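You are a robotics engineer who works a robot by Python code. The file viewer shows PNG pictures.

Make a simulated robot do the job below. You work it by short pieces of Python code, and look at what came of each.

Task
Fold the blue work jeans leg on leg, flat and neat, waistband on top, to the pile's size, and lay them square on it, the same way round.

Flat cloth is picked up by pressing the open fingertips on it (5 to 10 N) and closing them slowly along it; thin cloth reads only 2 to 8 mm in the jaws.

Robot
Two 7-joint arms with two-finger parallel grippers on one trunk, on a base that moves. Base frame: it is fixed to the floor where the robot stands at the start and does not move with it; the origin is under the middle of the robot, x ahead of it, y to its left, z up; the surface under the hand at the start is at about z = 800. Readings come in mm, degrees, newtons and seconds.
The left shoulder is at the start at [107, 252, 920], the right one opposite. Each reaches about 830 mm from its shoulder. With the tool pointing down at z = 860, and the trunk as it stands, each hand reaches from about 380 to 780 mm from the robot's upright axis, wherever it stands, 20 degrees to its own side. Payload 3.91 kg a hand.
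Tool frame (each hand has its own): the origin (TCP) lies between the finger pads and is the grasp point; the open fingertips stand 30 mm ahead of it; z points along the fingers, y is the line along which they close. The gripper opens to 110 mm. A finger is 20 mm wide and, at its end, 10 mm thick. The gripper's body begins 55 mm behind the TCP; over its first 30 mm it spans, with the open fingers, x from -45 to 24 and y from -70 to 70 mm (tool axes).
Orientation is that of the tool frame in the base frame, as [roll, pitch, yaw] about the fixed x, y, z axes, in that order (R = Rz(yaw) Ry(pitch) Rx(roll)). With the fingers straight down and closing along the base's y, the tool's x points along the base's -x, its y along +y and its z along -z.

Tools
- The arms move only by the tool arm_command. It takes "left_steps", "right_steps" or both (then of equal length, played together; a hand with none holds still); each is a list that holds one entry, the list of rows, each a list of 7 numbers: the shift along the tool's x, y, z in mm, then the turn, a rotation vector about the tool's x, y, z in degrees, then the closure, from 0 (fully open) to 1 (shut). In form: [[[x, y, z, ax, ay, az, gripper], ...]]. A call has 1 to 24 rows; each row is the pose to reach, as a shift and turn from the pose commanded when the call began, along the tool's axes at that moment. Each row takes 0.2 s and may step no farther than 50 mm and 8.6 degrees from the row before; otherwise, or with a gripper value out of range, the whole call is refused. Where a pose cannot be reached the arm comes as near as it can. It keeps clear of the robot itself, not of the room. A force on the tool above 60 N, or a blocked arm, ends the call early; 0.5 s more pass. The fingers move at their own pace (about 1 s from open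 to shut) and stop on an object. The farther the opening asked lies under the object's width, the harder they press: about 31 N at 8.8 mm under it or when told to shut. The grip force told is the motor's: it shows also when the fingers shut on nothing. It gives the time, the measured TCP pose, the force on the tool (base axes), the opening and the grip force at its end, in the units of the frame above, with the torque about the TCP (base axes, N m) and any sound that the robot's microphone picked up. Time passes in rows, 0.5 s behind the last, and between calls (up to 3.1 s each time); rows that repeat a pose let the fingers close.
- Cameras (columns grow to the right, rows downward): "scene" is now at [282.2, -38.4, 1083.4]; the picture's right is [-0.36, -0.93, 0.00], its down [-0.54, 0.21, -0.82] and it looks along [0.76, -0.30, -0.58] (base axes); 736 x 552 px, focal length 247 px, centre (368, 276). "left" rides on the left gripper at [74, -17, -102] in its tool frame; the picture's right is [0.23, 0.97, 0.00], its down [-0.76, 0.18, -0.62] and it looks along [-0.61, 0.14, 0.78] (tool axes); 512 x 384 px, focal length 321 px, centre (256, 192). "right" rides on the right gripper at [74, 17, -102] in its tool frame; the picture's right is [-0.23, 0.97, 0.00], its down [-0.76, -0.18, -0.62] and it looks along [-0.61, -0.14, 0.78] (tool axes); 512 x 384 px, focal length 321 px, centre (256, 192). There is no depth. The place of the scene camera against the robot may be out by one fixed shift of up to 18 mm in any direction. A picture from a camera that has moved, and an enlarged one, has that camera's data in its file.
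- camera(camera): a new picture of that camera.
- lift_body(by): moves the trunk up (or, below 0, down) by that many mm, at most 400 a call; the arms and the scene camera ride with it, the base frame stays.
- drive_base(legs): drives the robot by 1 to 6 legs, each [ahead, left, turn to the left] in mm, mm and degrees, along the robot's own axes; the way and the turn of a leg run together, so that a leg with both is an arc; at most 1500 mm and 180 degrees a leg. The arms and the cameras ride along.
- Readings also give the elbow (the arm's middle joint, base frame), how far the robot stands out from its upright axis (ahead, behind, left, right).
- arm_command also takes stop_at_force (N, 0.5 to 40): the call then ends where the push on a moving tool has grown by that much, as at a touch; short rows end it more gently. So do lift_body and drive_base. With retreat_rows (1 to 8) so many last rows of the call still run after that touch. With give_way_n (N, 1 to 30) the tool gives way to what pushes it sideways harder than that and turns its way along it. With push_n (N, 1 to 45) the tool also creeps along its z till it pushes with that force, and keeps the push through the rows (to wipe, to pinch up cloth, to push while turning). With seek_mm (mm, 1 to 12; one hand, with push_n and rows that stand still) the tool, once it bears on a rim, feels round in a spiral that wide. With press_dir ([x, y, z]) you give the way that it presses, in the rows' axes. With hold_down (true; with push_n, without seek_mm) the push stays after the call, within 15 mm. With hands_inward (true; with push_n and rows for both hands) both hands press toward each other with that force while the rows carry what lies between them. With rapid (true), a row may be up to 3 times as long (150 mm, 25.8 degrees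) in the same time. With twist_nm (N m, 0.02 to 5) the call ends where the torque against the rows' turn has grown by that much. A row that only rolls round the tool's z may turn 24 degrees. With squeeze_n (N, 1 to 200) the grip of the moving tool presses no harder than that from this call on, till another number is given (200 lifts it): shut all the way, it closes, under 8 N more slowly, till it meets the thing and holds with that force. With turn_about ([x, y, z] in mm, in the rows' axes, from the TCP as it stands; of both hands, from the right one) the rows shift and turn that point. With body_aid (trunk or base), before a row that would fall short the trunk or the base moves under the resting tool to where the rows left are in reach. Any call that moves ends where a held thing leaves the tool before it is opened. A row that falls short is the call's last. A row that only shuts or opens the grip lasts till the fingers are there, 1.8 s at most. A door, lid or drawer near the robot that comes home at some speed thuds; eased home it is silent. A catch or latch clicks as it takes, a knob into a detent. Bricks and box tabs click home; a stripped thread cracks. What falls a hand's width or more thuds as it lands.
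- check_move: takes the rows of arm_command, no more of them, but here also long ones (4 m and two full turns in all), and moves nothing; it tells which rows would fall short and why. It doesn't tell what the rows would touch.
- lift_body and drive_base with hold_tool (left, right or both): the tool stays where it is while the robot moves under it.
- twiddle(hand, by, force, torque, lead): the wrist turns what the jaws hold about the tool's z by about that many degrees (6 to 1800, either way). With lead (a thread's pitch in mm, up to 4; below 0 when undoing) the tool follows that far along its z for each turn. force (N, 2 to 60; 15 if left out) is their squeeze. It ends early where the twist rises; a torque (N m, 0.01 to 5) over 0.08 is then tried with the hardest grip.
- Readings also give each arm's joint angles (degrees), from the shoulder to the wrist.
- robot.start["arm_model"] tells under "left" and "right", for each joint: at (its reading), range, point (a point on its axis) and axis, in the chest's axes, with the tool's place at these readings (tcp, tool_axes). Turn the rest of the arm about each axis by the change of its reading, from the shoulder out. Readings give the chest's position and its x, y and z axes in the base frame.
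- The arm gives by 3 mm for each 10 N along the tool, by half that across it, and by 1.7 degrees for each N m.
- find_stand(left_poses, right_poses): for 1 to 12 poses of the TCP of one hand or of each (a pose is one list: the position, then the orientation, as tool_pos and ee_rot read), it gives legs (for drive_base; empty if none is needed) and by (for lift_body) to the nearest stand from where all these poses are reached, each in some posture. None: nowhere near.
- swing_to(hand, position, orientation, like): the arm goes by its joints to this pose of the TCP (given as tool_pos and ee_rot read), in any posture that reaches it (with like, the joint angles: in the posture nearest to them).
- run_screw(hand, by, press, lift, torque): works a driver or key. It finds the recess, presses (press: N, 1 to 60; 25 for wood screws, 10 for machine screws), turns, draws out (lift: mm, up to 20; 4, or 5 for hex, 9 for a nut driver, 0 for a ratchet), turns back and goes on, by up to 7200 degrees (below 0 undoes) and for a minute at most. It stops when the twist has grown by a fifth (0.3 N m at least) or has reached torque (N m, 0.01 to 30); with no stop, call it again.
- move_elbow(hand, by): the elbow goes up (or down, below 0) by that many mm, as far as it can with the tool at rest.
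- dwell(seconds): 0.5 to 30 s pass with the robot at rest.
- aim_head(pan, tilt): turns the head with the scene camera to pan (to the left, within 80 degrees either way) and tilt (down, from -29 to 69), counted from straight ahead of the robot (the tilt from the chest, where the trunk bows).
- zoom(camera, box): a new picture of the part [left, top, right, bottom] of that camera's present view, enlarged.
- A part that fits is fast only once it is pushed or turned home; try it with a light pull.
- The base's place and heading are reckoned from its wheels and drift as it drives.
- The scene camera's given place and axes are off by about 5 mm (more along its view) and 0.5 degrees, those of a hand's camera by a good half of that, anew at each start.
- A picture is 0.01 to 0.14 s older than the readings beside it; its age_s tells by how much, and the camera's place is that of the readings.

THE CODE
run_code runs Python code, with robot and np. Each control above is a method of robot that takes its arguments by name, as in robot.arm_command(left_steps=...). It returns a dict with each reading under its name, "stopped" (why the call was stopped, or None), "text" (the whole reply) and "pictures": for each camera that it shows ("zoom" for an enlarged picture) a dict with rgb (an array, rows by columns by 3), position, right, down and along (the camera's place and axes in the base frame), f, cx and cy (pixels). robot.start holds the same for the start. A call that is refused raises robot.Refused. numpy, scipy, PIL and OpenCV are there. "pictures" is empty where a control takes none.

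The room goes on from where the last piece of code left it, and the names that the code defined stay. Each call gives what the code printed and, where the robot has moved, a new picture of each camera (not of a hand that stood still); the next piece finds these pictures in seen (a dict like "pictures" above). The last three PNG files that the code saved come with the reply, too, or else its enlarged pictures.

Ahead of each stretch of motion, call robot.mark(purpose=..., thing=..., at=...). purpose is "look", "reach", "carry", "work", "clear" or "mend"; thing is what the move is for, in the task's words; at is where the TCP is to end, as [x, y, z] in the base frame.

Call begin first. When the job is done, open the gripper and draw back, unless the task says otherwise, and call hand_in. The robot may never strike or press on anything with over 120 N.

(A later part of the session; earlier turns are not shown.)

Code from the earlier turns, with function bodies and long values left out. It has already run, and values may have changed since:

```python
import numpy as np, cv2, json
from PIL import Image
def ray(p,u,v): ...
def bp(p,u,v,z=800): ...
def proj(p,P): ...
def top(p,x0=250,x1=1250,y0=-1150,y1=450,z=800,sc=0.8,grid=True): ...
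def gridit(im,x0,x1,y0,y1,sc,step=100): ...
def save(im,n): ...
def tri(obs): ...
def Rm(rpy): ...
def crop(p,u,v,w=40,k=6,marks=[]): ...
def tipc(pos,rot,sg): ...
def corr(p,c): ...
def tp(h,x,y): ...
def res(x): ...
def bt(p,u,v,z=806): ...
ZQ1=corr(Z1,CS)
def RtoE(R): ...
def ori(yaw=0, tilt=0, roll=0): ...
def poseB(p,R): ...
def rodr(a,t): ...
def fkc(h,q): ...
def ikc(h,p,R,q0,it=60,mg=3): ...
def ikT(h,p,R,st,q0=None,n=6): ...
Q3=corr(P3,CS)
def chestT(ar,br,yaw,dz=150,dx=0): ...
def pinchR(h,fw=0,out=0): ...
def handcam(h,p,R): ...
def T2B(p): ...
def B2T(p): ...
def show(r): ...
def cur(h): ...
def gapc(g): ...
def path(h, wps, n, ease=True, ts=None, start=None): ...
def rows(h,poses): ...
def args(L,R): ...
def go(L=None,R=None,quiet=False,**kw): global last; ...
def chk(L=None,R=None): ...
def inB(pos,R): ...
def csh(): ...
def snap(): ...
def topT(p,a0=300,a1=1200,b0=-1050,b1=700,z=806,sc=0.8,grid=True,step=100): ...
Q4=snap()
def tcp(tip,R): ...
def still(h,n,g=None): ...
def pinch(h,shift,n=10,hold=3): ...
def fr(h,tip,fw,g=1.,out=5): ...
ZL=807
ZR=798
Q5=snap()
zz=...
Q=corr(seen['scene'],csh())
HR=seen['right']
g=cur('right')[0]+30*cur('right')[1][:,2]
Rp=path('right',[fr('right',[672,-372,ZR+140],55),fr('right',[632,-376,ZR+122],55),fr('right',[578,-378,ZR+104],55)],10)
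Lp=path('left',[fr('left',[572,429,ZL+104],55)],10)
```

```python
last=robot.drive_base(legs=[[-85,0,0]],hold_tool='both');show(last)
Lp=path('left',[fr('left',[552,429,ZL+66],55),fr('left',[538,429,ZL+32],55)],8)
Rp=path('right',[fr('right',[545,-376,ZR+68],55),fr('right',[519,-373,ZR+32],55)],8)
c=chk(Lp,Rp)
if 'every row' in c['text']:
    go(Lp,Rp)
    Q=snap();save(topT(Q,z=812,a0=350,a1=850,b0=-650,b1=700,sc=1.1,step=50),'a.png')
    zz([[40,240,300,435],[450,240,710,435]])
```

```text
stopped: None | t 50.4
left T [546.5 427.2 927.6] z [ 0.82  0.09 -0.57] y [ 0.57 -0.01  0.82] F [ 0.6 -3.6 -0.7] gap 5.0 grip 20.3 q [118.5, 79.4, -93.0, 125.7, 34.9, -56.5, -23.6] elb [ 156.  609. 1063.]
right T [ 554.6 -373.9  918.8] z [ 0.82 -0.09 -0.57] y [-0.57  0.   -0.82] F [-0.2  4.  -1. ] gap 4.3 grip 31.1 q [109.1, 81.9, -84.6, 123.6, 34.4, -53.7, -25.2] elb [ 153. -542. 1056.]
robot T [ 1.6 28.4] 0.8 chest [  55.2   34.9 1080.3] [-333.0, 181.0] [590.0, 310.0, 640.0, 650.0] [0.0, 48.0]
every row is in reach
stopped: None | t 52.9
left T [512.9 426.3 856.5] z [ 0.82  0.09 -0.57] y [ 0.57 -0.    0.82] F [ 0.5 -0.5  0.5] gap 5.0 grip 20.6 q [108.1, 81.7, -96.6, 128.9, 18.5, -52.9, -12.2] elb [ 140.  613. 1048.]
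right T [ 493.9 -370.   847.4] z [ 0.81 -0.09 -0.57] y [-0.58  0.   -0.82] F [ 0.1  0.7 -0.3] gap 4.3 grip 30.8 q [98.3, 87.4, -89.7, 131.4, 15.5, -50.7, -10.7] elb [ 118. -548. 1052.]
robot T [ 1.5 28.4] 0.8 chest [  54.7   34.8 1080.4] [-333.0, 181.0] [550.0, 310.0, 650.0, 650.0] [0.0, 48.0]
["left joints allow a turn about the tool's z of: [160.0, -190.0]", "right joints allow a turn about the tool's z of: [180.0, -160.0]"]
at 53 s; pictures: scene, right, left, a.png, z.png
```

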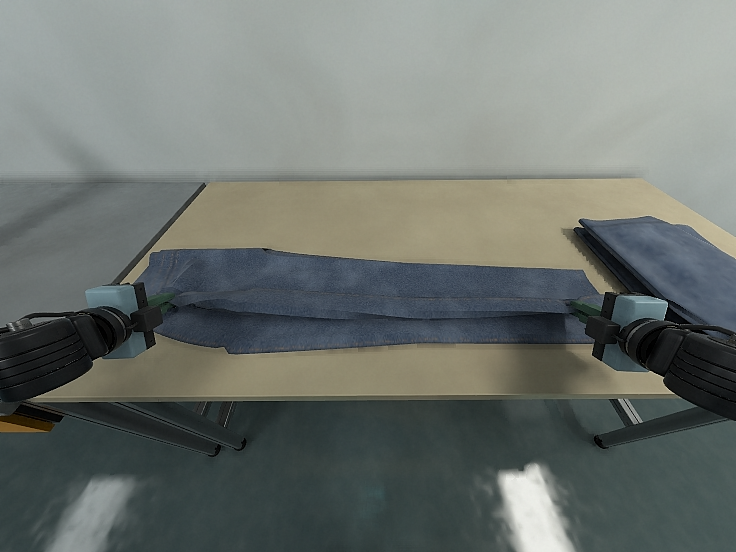

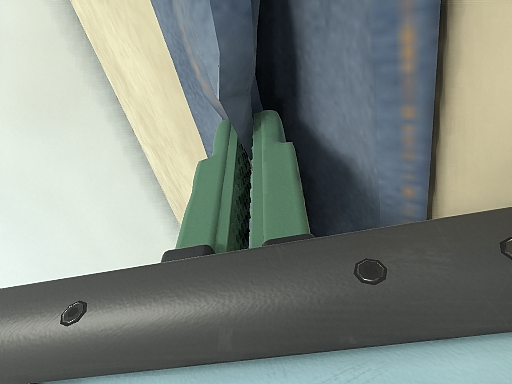

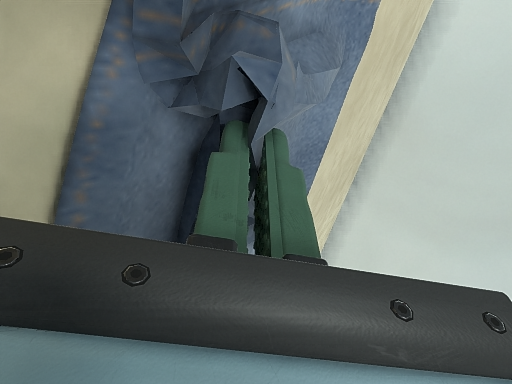

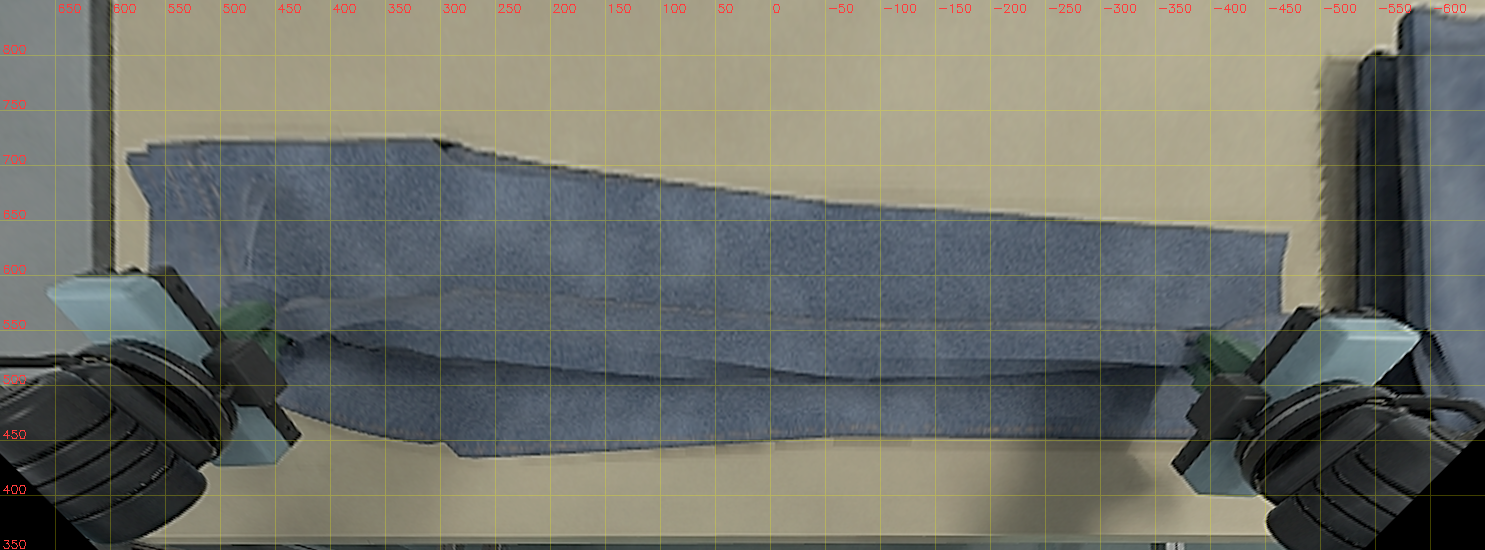

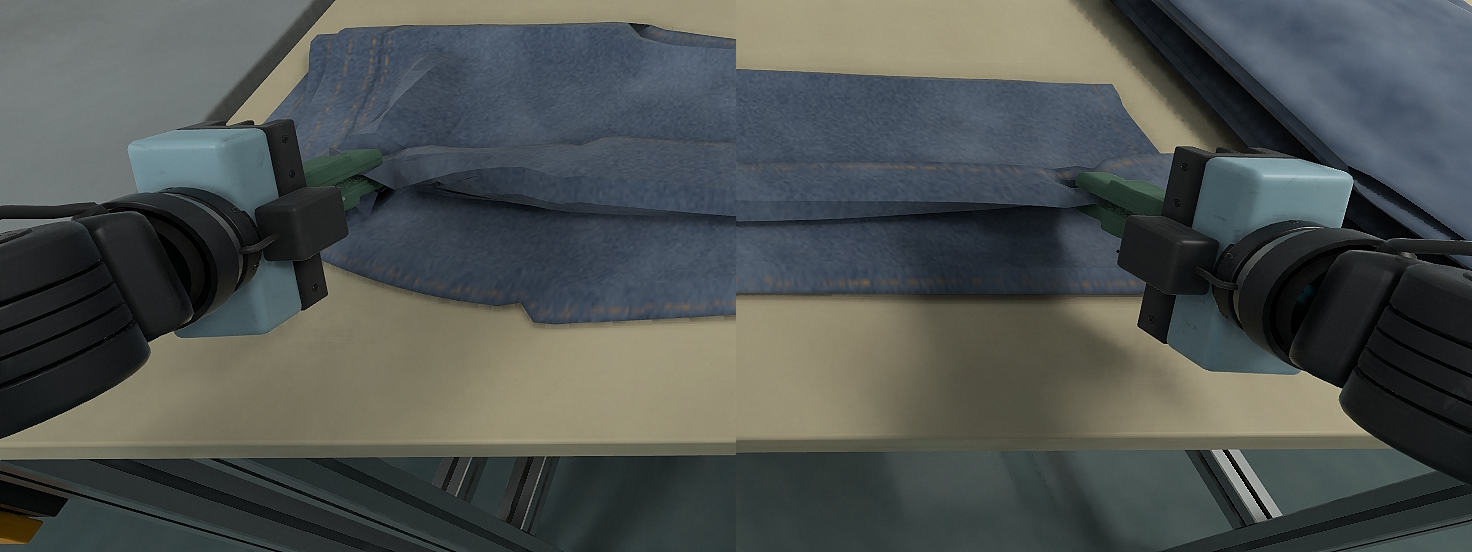

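```python
robot.mark(purpose="clear",thing="far leg of the jeans",at=T2B([450,-370,930]).round(0).tolist())
g40=gapc(40);g60=gapc(60)
Lp=path('left',[fr('left',[538,429,ZL+42],55,g40),fr('left',[495,429,ZL+62],52,g60),fr('left',[455,429,ZL+115],42,g60)],12,ts=[0.3,0.62,1])
Rp=path('right',[fr('right',[519,-373,ZR+42],55,g40),fr('right',[478,-373,ZR+62],52,g60),fr('right',[450,-373,ZR+115],42,g60)],12,ts=[0.3,0.62,1])
c=chk(Lp,Rp)
if 'every row' in c['text']:
    go(Lp,Rp)
    Q=snap();save(topT(Q,z=812,a0=350,a1=850,b0=-650,b1=700,sc=1.1,step=50),'a.png')
    zz([[110,210,370,405],[400,210,660,405]])
```

```text
every row is in reach
stopped: None | t 55.9
left T [435.3 426.2 943.9] z [ 0.67  0.09 -0.74] y [0.74 0.   0.67] F [0.7 0.5 0.3] gap 59.3 grip 0.1 q [117.9, 92.1, -82.8, 141.4, 56.2, -69.6, -33.0] elb [  84.  621. 1072.]
right T [ 429.9 -370.4  935.3] z [ 0.67 -0.09 -0.74] y [-0.74  0.   -0.67] F [ 0.2  0.2 -0.1] gap 59.8 grip 0.0 q [105.5, 97.5, -73.4, 141.9, 55.2, -64.7, -33.9] elb [  65. -551. 1082.]
robot T [ 1.5 28.5] 0.8 chest [  54.8   35.  1080.3] [-333.0, 181.0] [490.0, 310.0, 650.0, 660.0] [0.0, 48.0]
["left joints allow a turn about the tool's z of: [140.0, -200.0]", "right joints allow a turn about the tool's z of: [200.0, -140.0]"]
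at 57 s; pictures: scene, right, left, a.png, z.png
```

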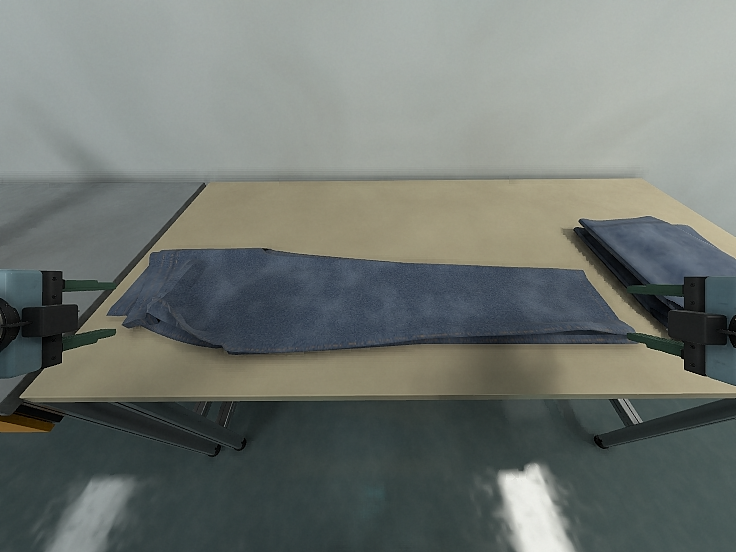

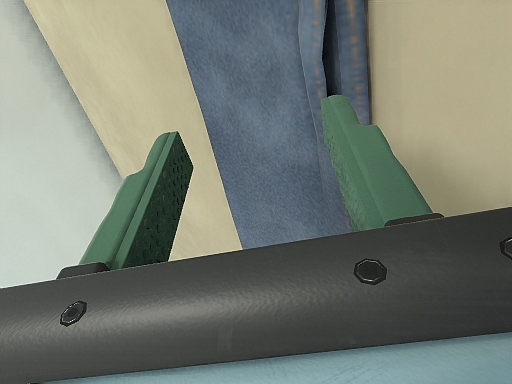

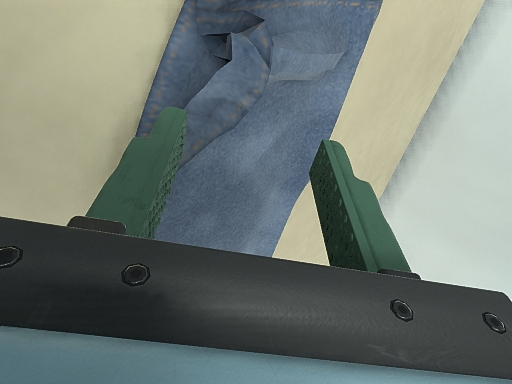

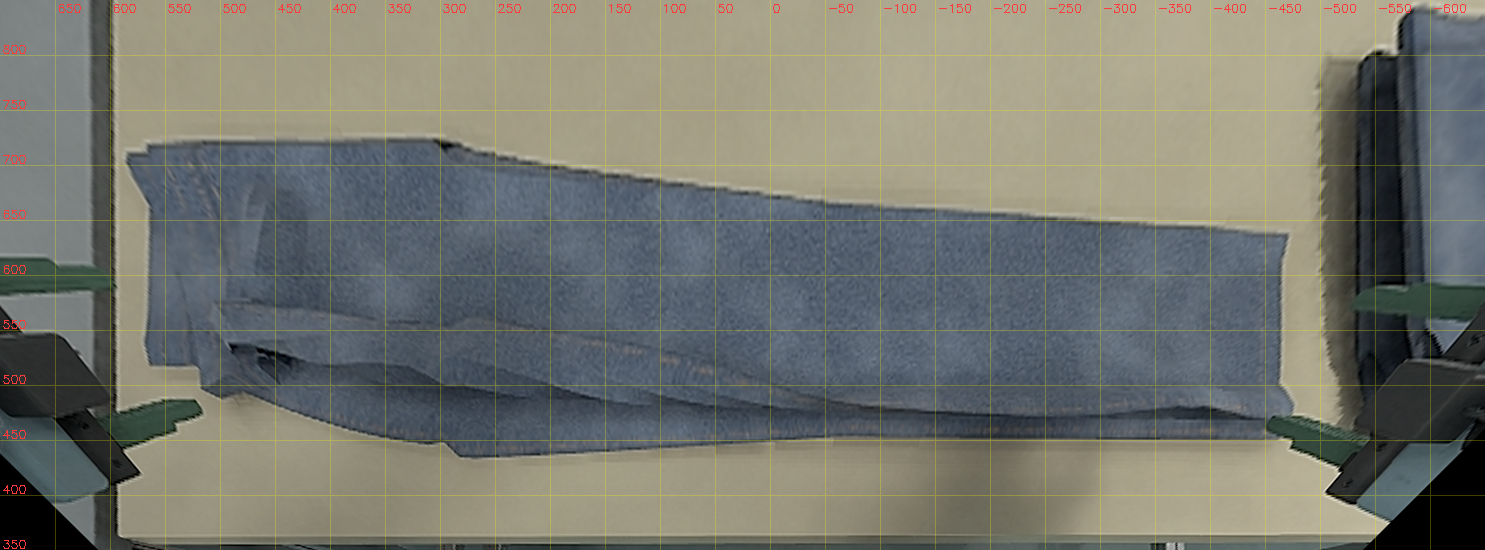

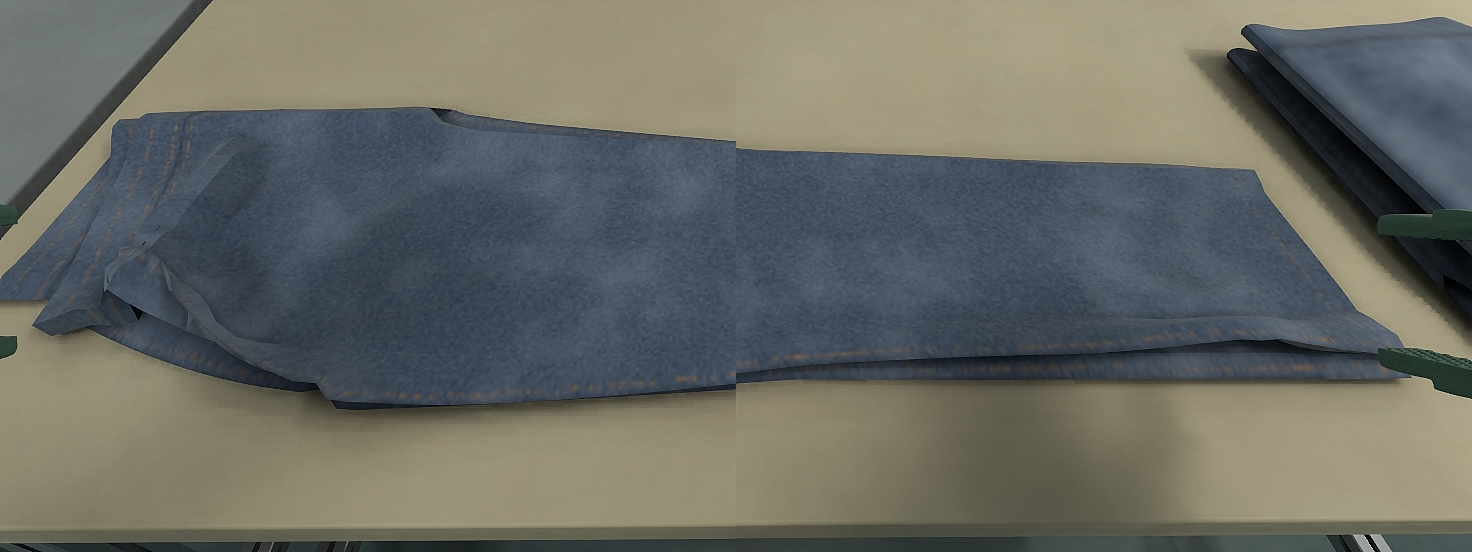

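```python
Q=snap();save(topT(Q,z=812,a0=350,a1=850,b0=-650,b1=700,sc=1.1,step=50),'a.png')
zz([[100,240,240,345],[520,255,660,360]])
zl=robot.zoom(camera='left',box=[110,0,390,210])['pictures']['zoom']
save(zl['rgb'],'l.png')
```

```text
at 57 s; pictures: a.png, z.png, l.png
```

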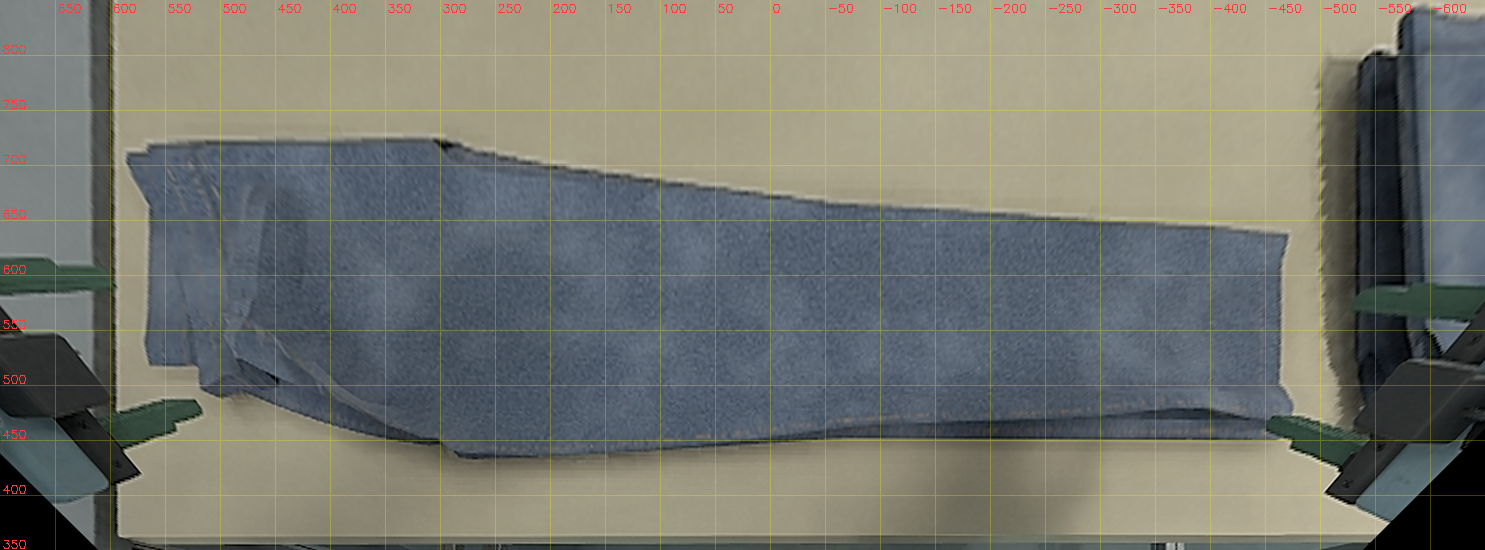

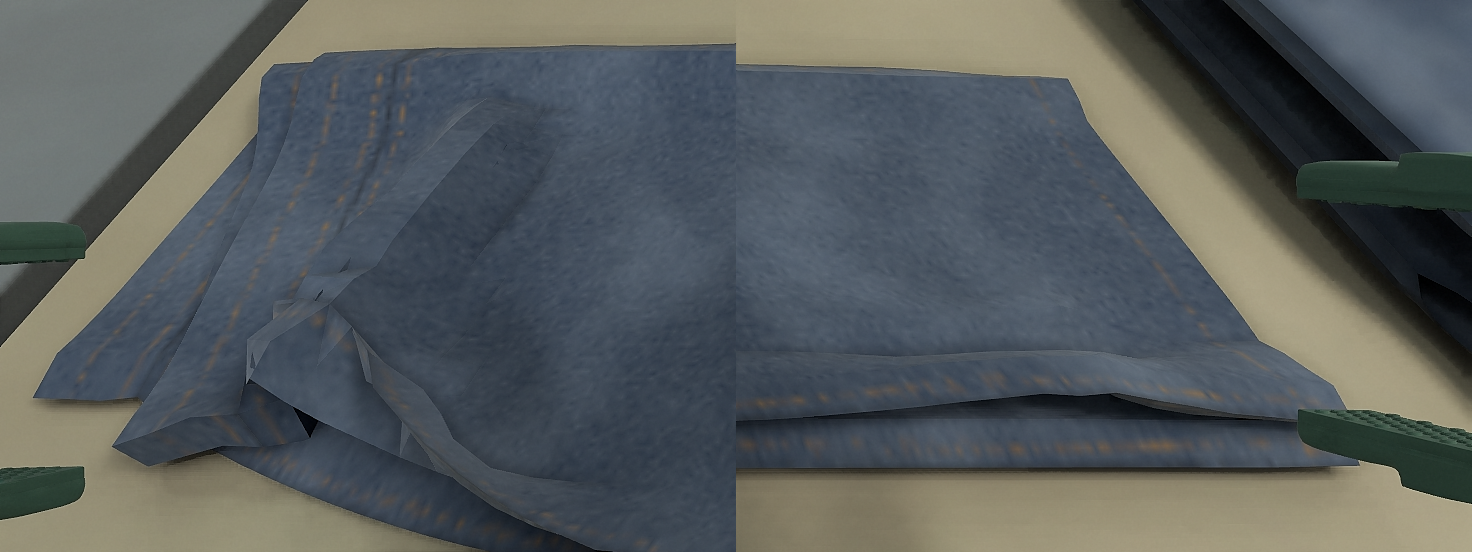

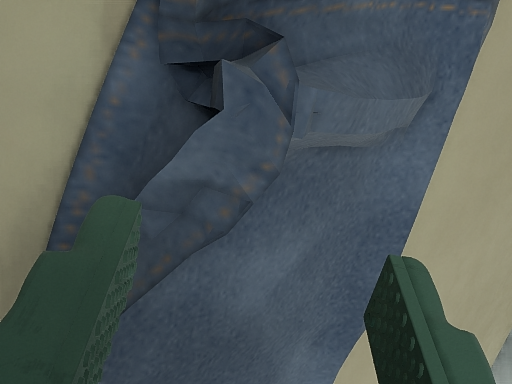

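```python
def zs(box): return corr(robot.zoom(camera='scene',box=box)['pictures']['zoom'],csh())
Z=zs([100,240,240,345]);HL=robot.camera(camera='left')['pictures']['left']
save(np.hstack([topT(Z,430,750,340,620,814,2.5,step=20),topT(HL,430,750,340,620,814,2.5,step=20)]),'a.png')
```

```text
at 57 s; pictures: a.png
```

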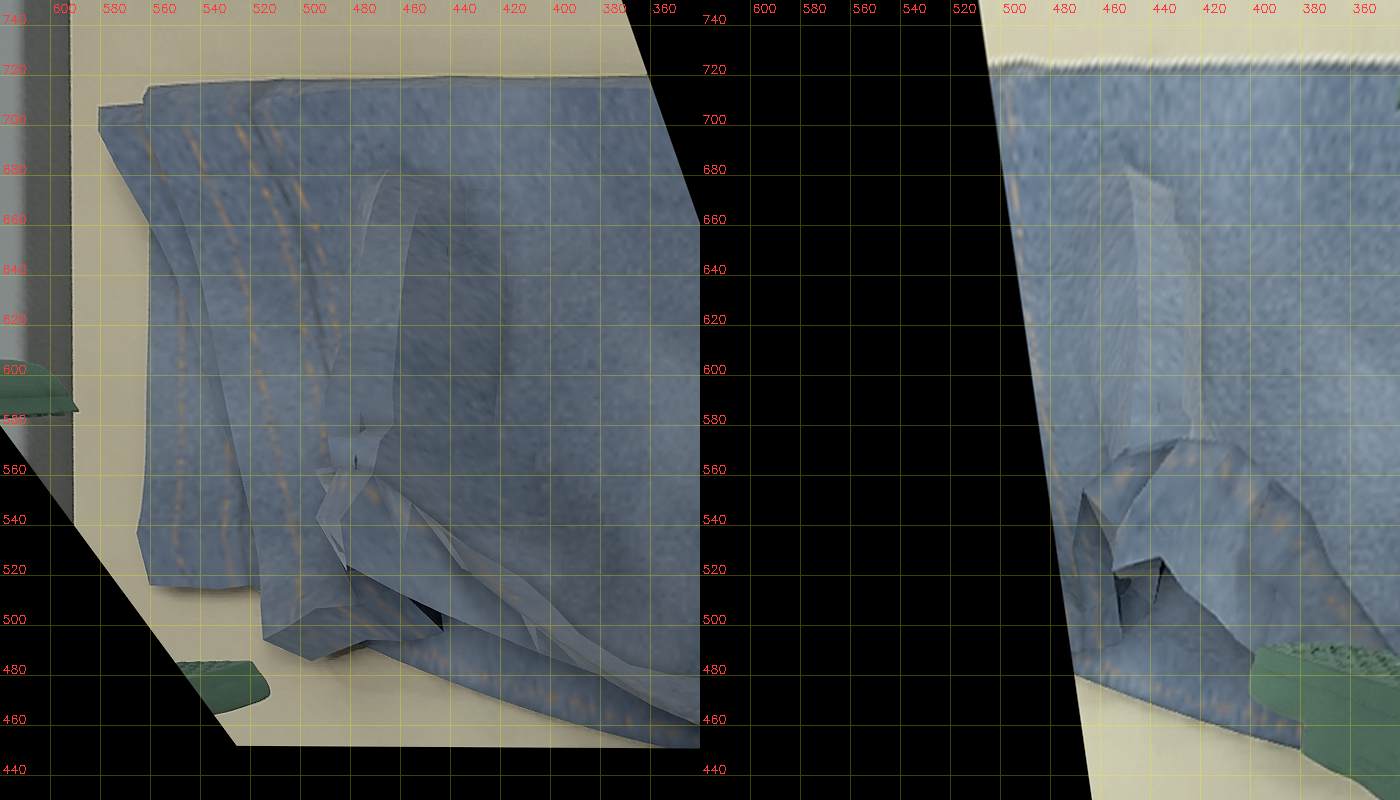

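```python
robot.mark(purpose="mend",thing="pleat at the waistband",at=T2B([540,500,842]).round(0).tolist())
RV=pinchR('left',0,0)
Lp=path('left',[(tcp([520,485,880],pinchR('left',10,0)),pinchR('left',10,0),0.9),(tcp([540,500,826],RV),RV,1.)],11)
RH=Rm([8,0,0])@ori(0,0);print(RH[:,2])
Rp=path('right',[(tcp([520,-415,890],ori(15,5)),ori(15,5),g60)],11)
c=chk(Lp,Rp)
if 'every row' in c['text']:
    go(Lp,Rp)
    go(still('left',7),None,push_n=3)
```

```text
[ 0.          0.1391731  -0.99026807]
every row is in reach
Traceback (most recent call last):
  File "code36", line 9, in <module>
    go(Lp,Rp)
    ~~^^^^^^^
  File "code16", line 41, in go
    r=robot.arm_command(**args(L,R),**kw);last=r
Refused: row 5 steps farther than a row can; nothing moved
at 57 s; pictures: scene
```

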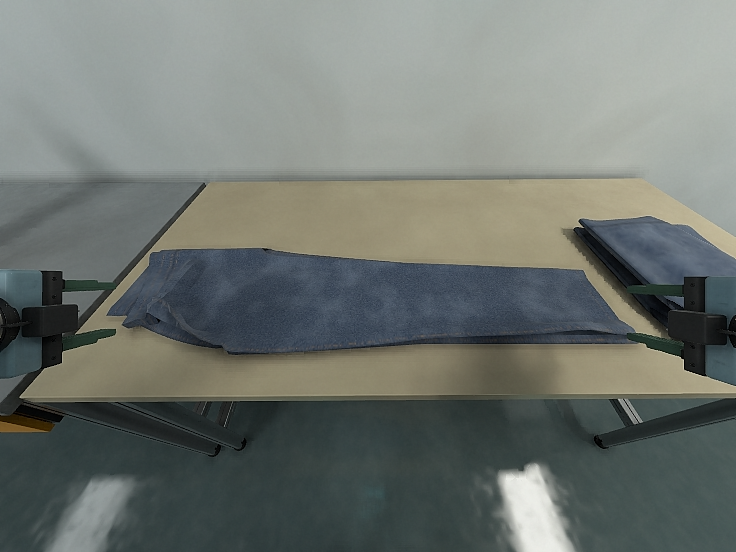

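```python
Lp=path('left',[(tcp([520,485,880],pinchR('left',10,0)),pinchR('left',10,0),0.9),(tcp([540,500,826],RV),RV,1.)],16)
Rp=path('right',[(tcp([545,-432,875],RH),RH,g60)],16)
c=chk(Lp,Rp)
if 'every row' in c['text']:
    go(Lp,Rp)
    go(still('left',7),None,push_n=3)
```

```text
every row is in reach
stopped: None | t 60.4
left T [540.3 500.5 855.8] z [-0. -0. -1.] y [ 1. -0.  0.] F [-0.2 -0.2  0. ] gap 0.0 grip 23.8 q [117.9, 63.6, -88.7, 83.4, 88.7, -87.6, -70.9] elb [ 241.  573. 1059.]
right T [ 544.6 -437.   904.1] z [ 0.    0.14 -0.99] y [0.   0.99 0.14] F [-0.2  0.2 -0.1] gap 59.8 grip 0.1 q [112.6, 65.3, -72.8, 79.2, 92.4, -95.9, 14.5] elb [ 242. -506. 1052.]
robot T [ 1.5 28.5] 0.8 chest [  54.7   34.8 1080.5] [-333.0, 181.0] [600.0, 310.0, 600.0, 610.0] [0.0, 48.0]
["left joints allow a turn about the tool's z of: [100.0, -240.0]", "right joints allow a turn about the tool's z of: [150.0, -180.0]"]
stopped: None | t 62.1
left T [539.3 500.3 847.5] z [ 0. -0. -1.] y [1. 0. 0.] F [-0.2 -0.2  0.2] gap 0.0 grip 24.0 q [117.0, 63.8, -88.8, 83.6, 88.3, -86.6, -70.7] elb [ 240.  574. 1056.]
right T [ 544.6 -436.9  904.2] z [ 0.    0.14 -0.99] y [-0.    0.99  0.14] F [-0.2  0.2  0. ] gap 59.8 grip 0.0 q [112.6, 65.4, -72.8, 79.4, 92.3, -95.9, 14.5] elb [ 240. -506. 1052.]
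robot T [ 1.5 28.5] 0.8 chest [  54.7   34.9 1080.5] [-333.0, 181.0] [600.0, 310.0, 600.0, 610.0] [0.0, 48.0]
['left_mean force: [-0.13, -0.18, -0.05]', 'right_mean force: [-0.14, 0.24, -0.1]', "left joints allow a turn about the tool's z of: [100.0, -240.0]"]
at 62 s; pictures: scene, right, left
```

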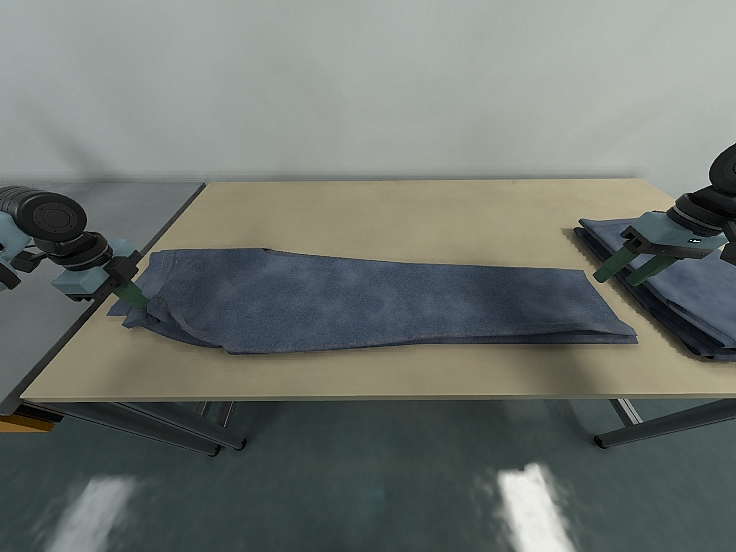

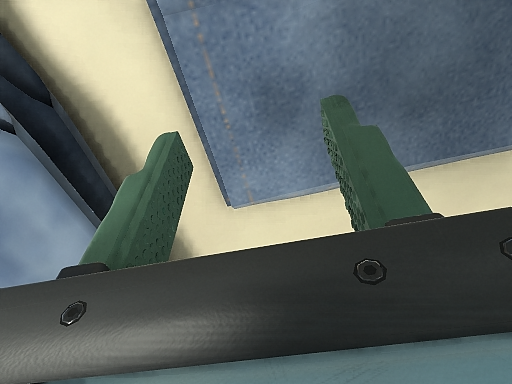

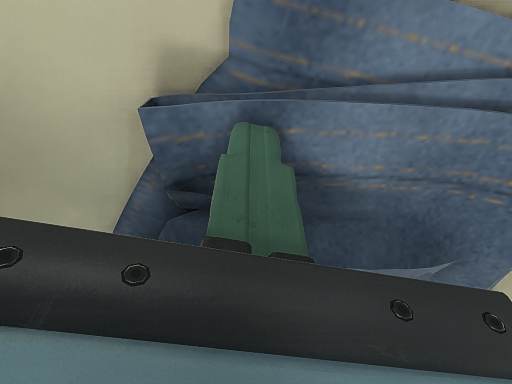

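```python
go(still('left',6),None,push_n=3.5)
if last['left_ft_force'][2]>1.8:
    p,R=cur('left')
    robot.mark(purpose="mend",thing="pleat at the waistband",at=T2B(p+[10,54,0]).round(0).tolist())
    go(path('left',[(p+[10,54,0],R,1.)],9),None,push_n=3)
    Z=zs([100,240,240,345]);save(np.hstack([topT(Z,430,750,340,620,812,2.5,step=20),np.array(Image.fromarray(Z['rgb']).resize((1066,800)))]),'a.png')
```

```text
stopped: None | t 63.6
left T [539.6 500.3 840.7] z [ 0. -0. -1.] y [1. 0. 0.] F [-0.2  0.2  2.9] gap 0.0 grip 23.8 q [116.2, 63.6, -88.8, 83.5, 88.0, -85.7, -70.7] elb [ 240.  574. 1054.]
right T [ 544.4 -437.   904.2] z [ 0.    0.14 -0.99] y [-0.    0.99  0.14] F [-0.2  0.2 -0.1] gap 59.8 grip 0.0 q [112.6, 65.3, -72.8, 79.4, 92.3, -95.9, 14.5] elb [ 240. -506. 1052.]
robot T [ 1.5 28.5] 0.8 chest [  54.2   34.7 1080.4] [-333.0, 181.0] [600.0, 310.0, 600.0, 610.0] [0.0, 48.0]
['left_mean force: [-0.05, -0.08, 0.79]', 'right_mean force: [-0.13, 0.23, -0.09]', "left joints allow a turn about the tool's z of: [100.0, -240.0]"]
stopped: None | t 65.8
left T [549.2 553.3 841.3] z [ 0. -0. -1.] y [ 1. -0.  0.] F [-0.3 -2.1  2.7] gap 0.0 grip 24.3 q [115.4, 63.3, -87.3, 72.8, 88.4, -86.2, -81.2] elb [ 241.  572. 1052.]
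right T [ 544.4 -437.1  904.1] z [ 0.    0.14 -0.99] y [-0.    0.99  0.14] F [-0.2  0.2 -0.1] gap 59.8 grip 0.1 q [112.6, 65.3, -72.8, 79.4, 92.3, -95.9, 14.5] elb [ 240. -506. 1052.]
robot T [ 1.5 28.5] 0.8 chest [  54.2   34.4 1080.4] [-333.0, 181.0] [610.0, 310.0, 620.0, 610.0] [0.0, 48.0]
["left joints allow a turn about the tool's z of: [90.0, -250.0]"]
at 66 s; pictures: scene, left, a.png
```

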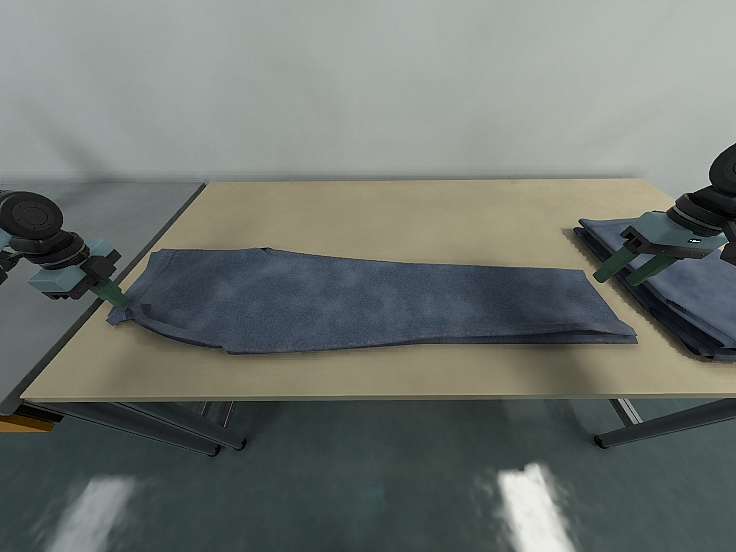

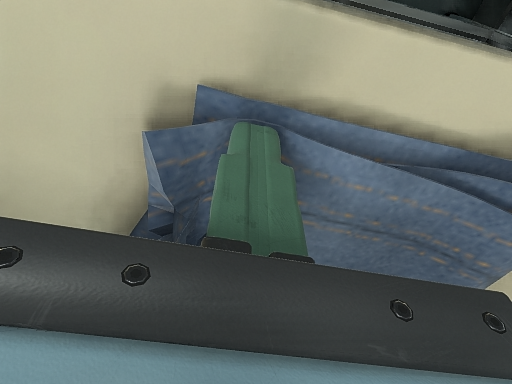

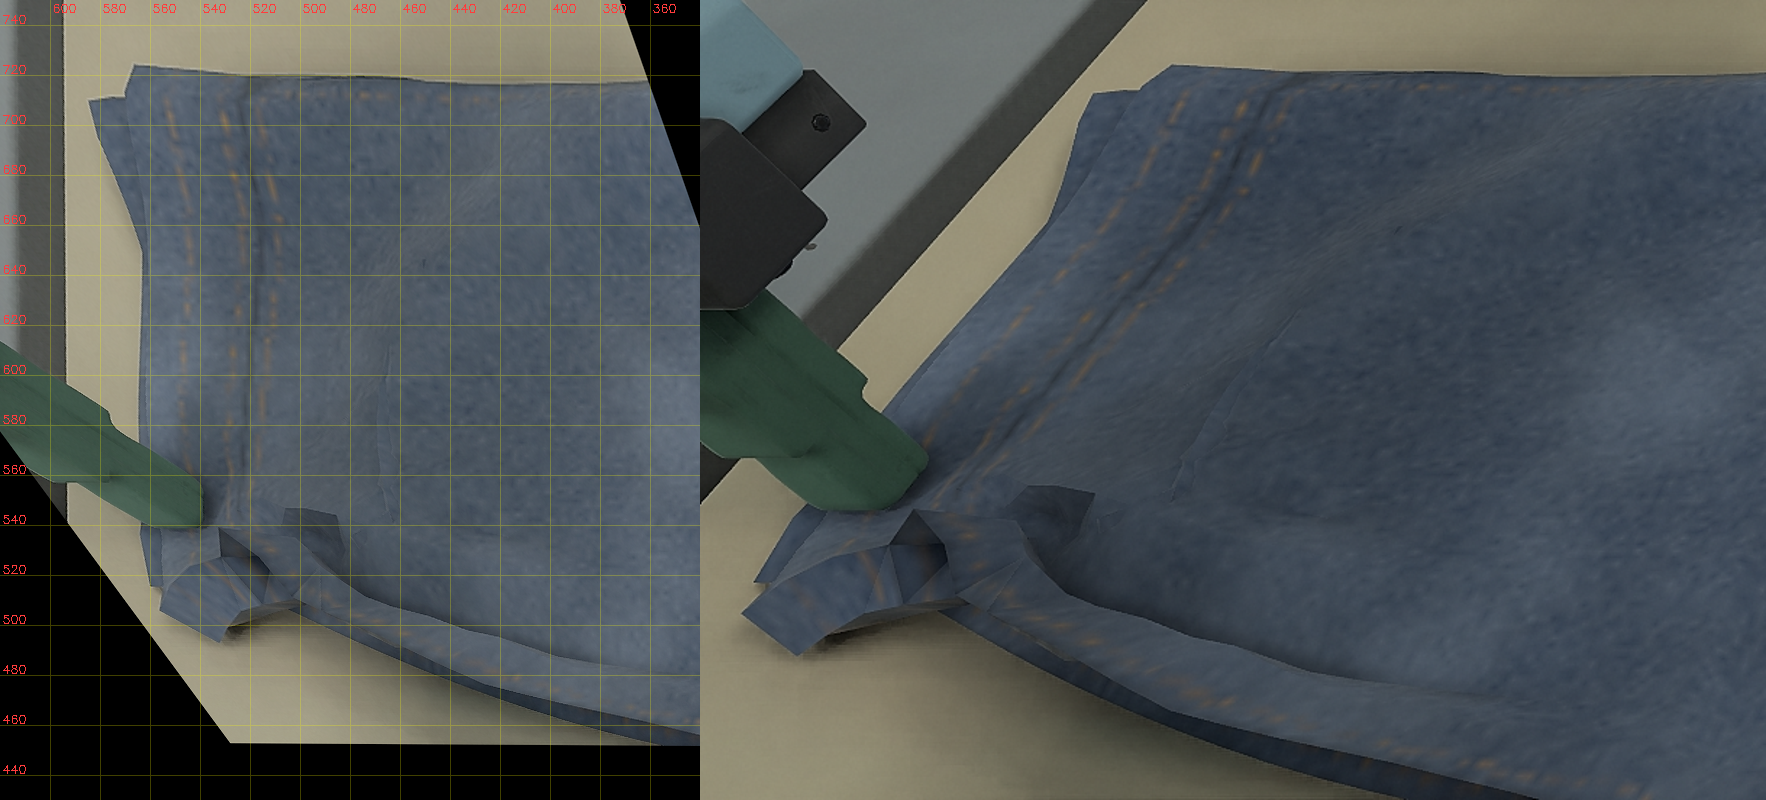

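```python
p,R=cur('left')
robot.mark(purpose="clear",thing="waistband",at=T2B([540,560,935]).round(0).tolist())
go(path('left',[([545,560,935],R,gapc(50))],6),None)
Z=zs([90,240,250,360]);save(np.hstack([topT(Z,430,750,340,620,812,2.5,step=20),np.array(Image.fromarray(Z['rgb']).resize((1066,800)))]),'a.png')
```

```text
stopped: None | t 67.6
left T [545.4 560.3 934.2] z [ 0.01 -0.   -1.  ] y [ 1.   -0.    0.01] F [-0.3 -0.2 -0.2] gap 50.2 grip 0.1 q [123.3, 63.8, -82.4, 72.6, 88.1, -98.5, -82.0] elb [ 240.  574. 1079.]
right T [ 544.6 -436.8  904.2] z [ 0.    0.14 -0.99] y [-0.    0.99  0.14] F [-0.2  0.2  0. ] gap 59.8 grip 0.1 q [112.6, 65.3, -72.8, 79.4, 92.3, -95.9, 14.5] elb [ 240. -506. 1052.]
robot T [ 1.5 28.4] 0.8 chest [  54.4   34.7 1080.4] [-333.0, 181.0] [610.0, 310.0, 620.0, 610.0] [0.0, 48.0]
["left joints allow a turn about the tool's z of: [90.0, -250.0]"]
at 68 s; pictures: scene, left, a.png
```

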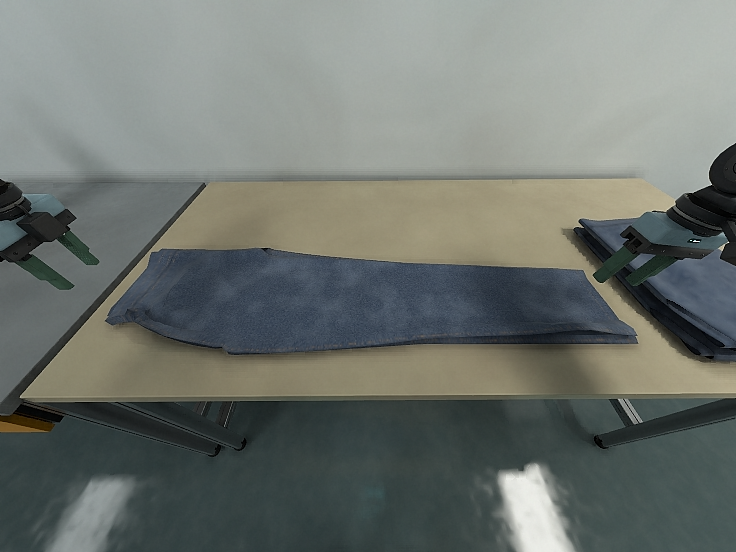

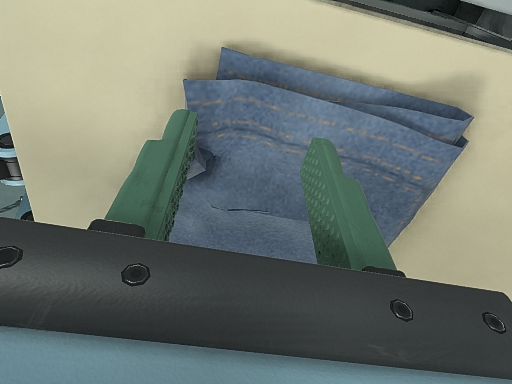

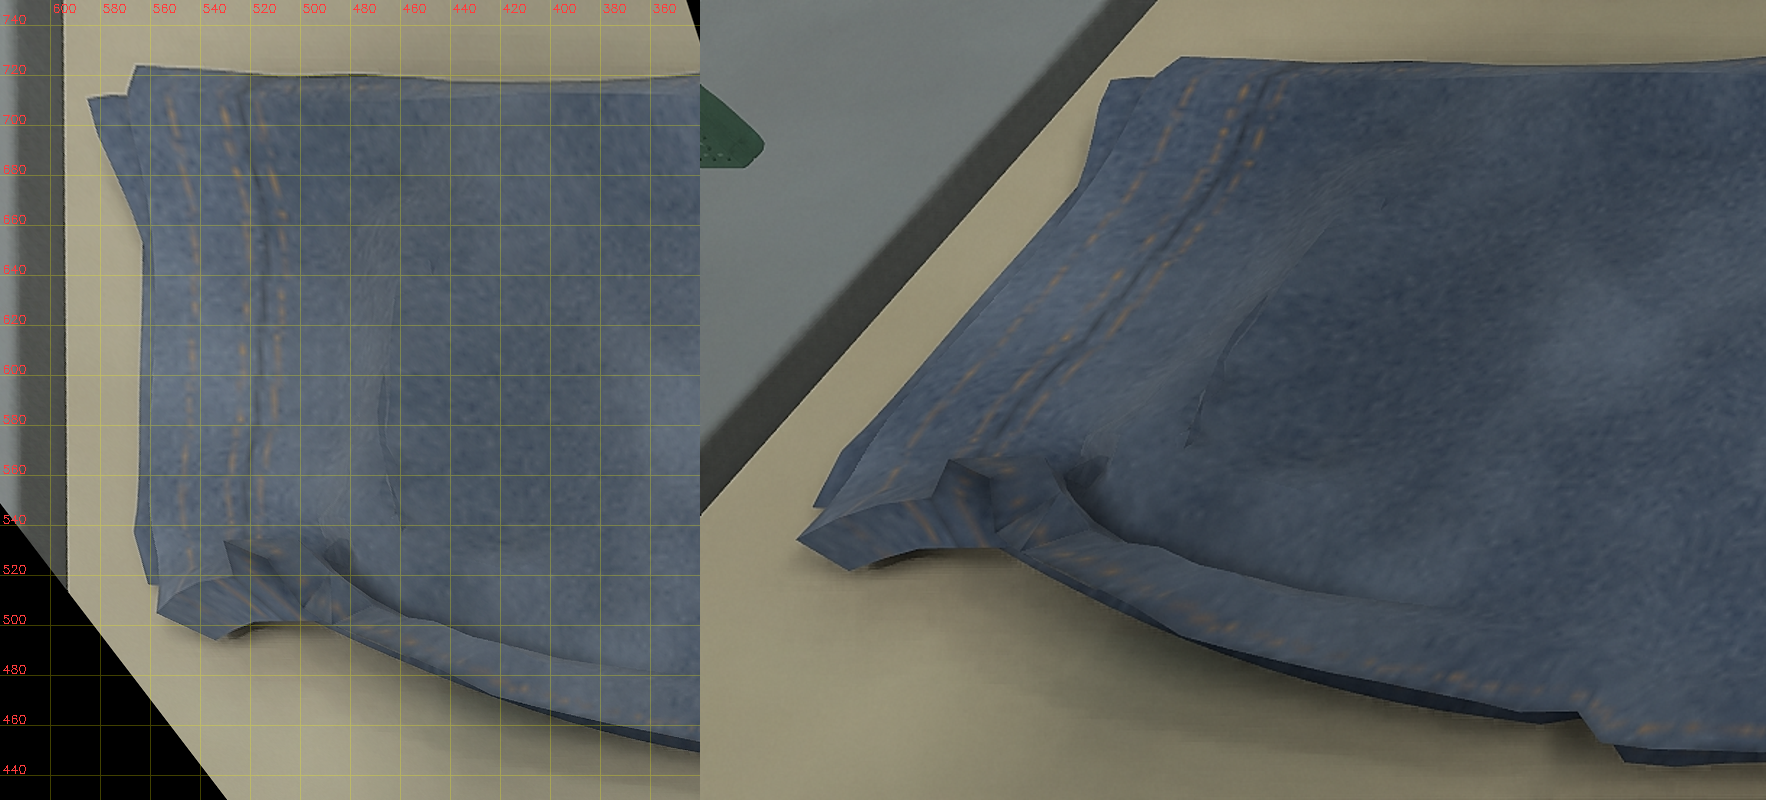

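```python
save(np.array(Image.fromarray(robot.zoom(camera='left',box=[160,20,490,267])['pictures']['zoom']['rgb']).resize((1024,768))),'l.png')
ZP=zs([556,200,736,380]);print(ZP['rgb'].shape)
save(ZP['rgb'],'p.png')
HR=robot.camera(camera='right')['pictures']['right']
Z=zs([520,255,660,360])
save(np.hstack([topT(Z,430,680,-520,-300,808,3,step=20),topT(HR,430,680,-520,-300,806,3,step=20)]),'a.png')
```

```text
(552, 736, 3)
at 68 s; pictures: l.png, p.png, a.png
```

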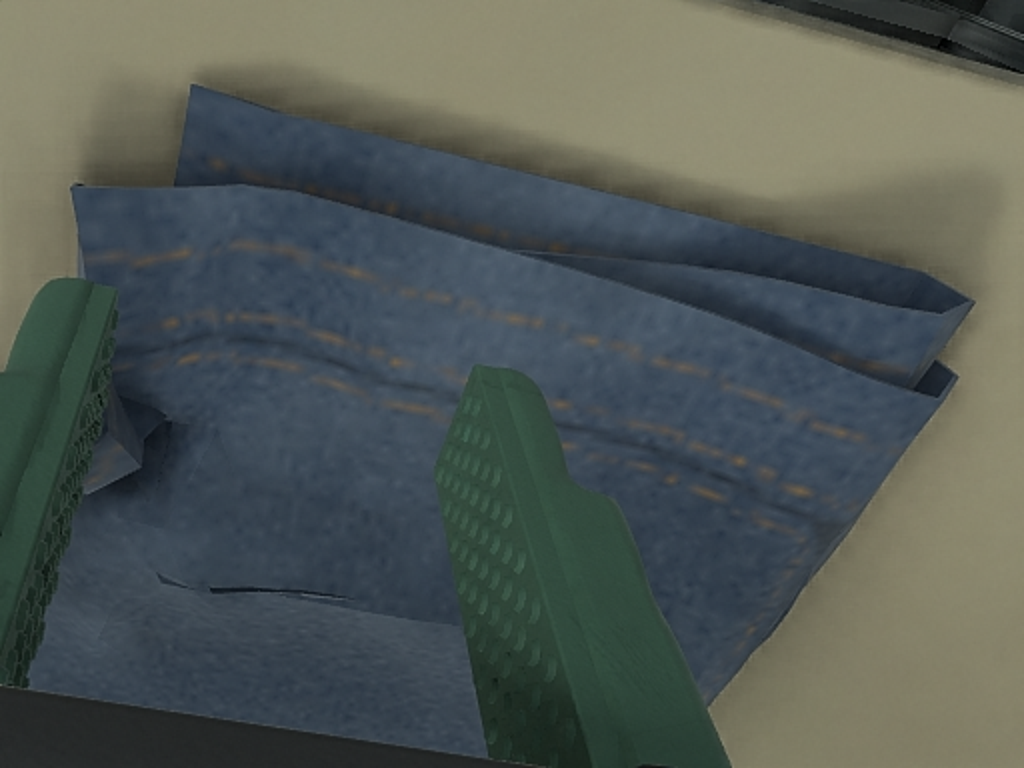

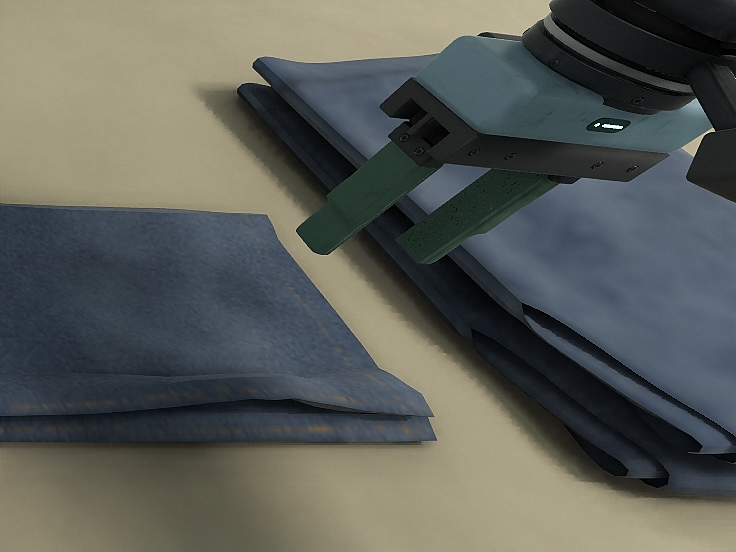

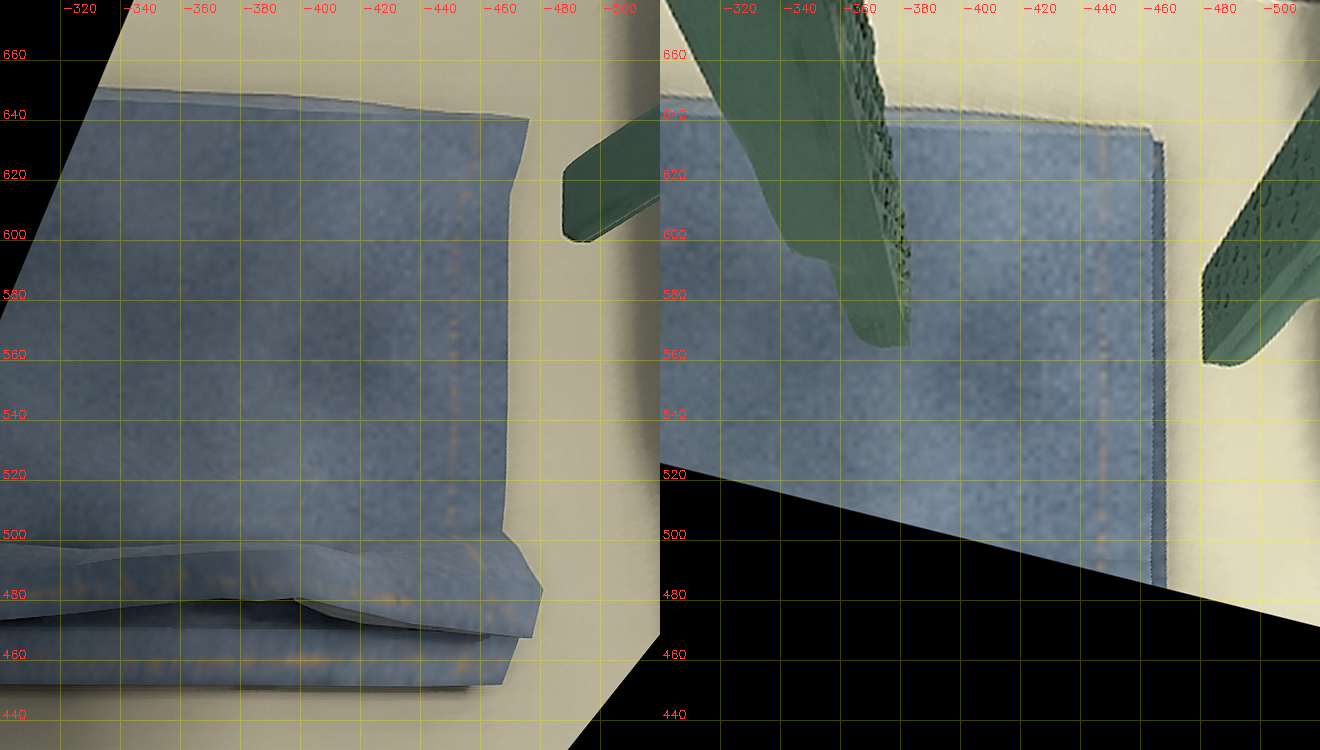

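```python
ims=[crop(Q4,668,312,30),crop(Q3,585,178,30),crop(Q3,690,290,30),crop(Q3,675,178,30)]
save(np.hstack(ims),'a.png')
for nm,obs in dict(crotch=[(ZQ1,345,297),(ZP,521,303)],crotch_low=[(ZQ1,330,338),(ZP,471,329)],farleft=[(ZQ1,53,208),(ZP,253,65),(Q4,665,307)],farleft_low=[(ZQ1,54,240),(ZP,237,91),(Q4,654,315)]).items():
    X,e=tri(obs);print(nm,B2T(X).round(0),e)
Qn=snap()
save(np.hstack([topT(ZQ1,350,900,-900,-450,850,1.3,step=50),topT(Q3,350,900,-900,-450,850,1.3,step=50),topT(Q5,350,900,-900,-450,850,1.3,step=50)]),'b.png')
```

```text
crotch [ 527. -544.  845.] [array([2.2, 0.4]), array([-2.7, -1.7])]
crotch_low [ 526. -533.  819.] [array([2.6, 0.5]), array([-3., -2.])]
farleft [ 787. -527.  844.] [array([0.3, 2.1]), array([-0.9, -1.9]), array([1. , 0.1])]
farleft_low [ 788. -531.  816.] [array([1. , 1.5]), array([-1.3, -1.8]), array([0.6, 0.1])]
at 68 s; pictures: a.png, b.png
```

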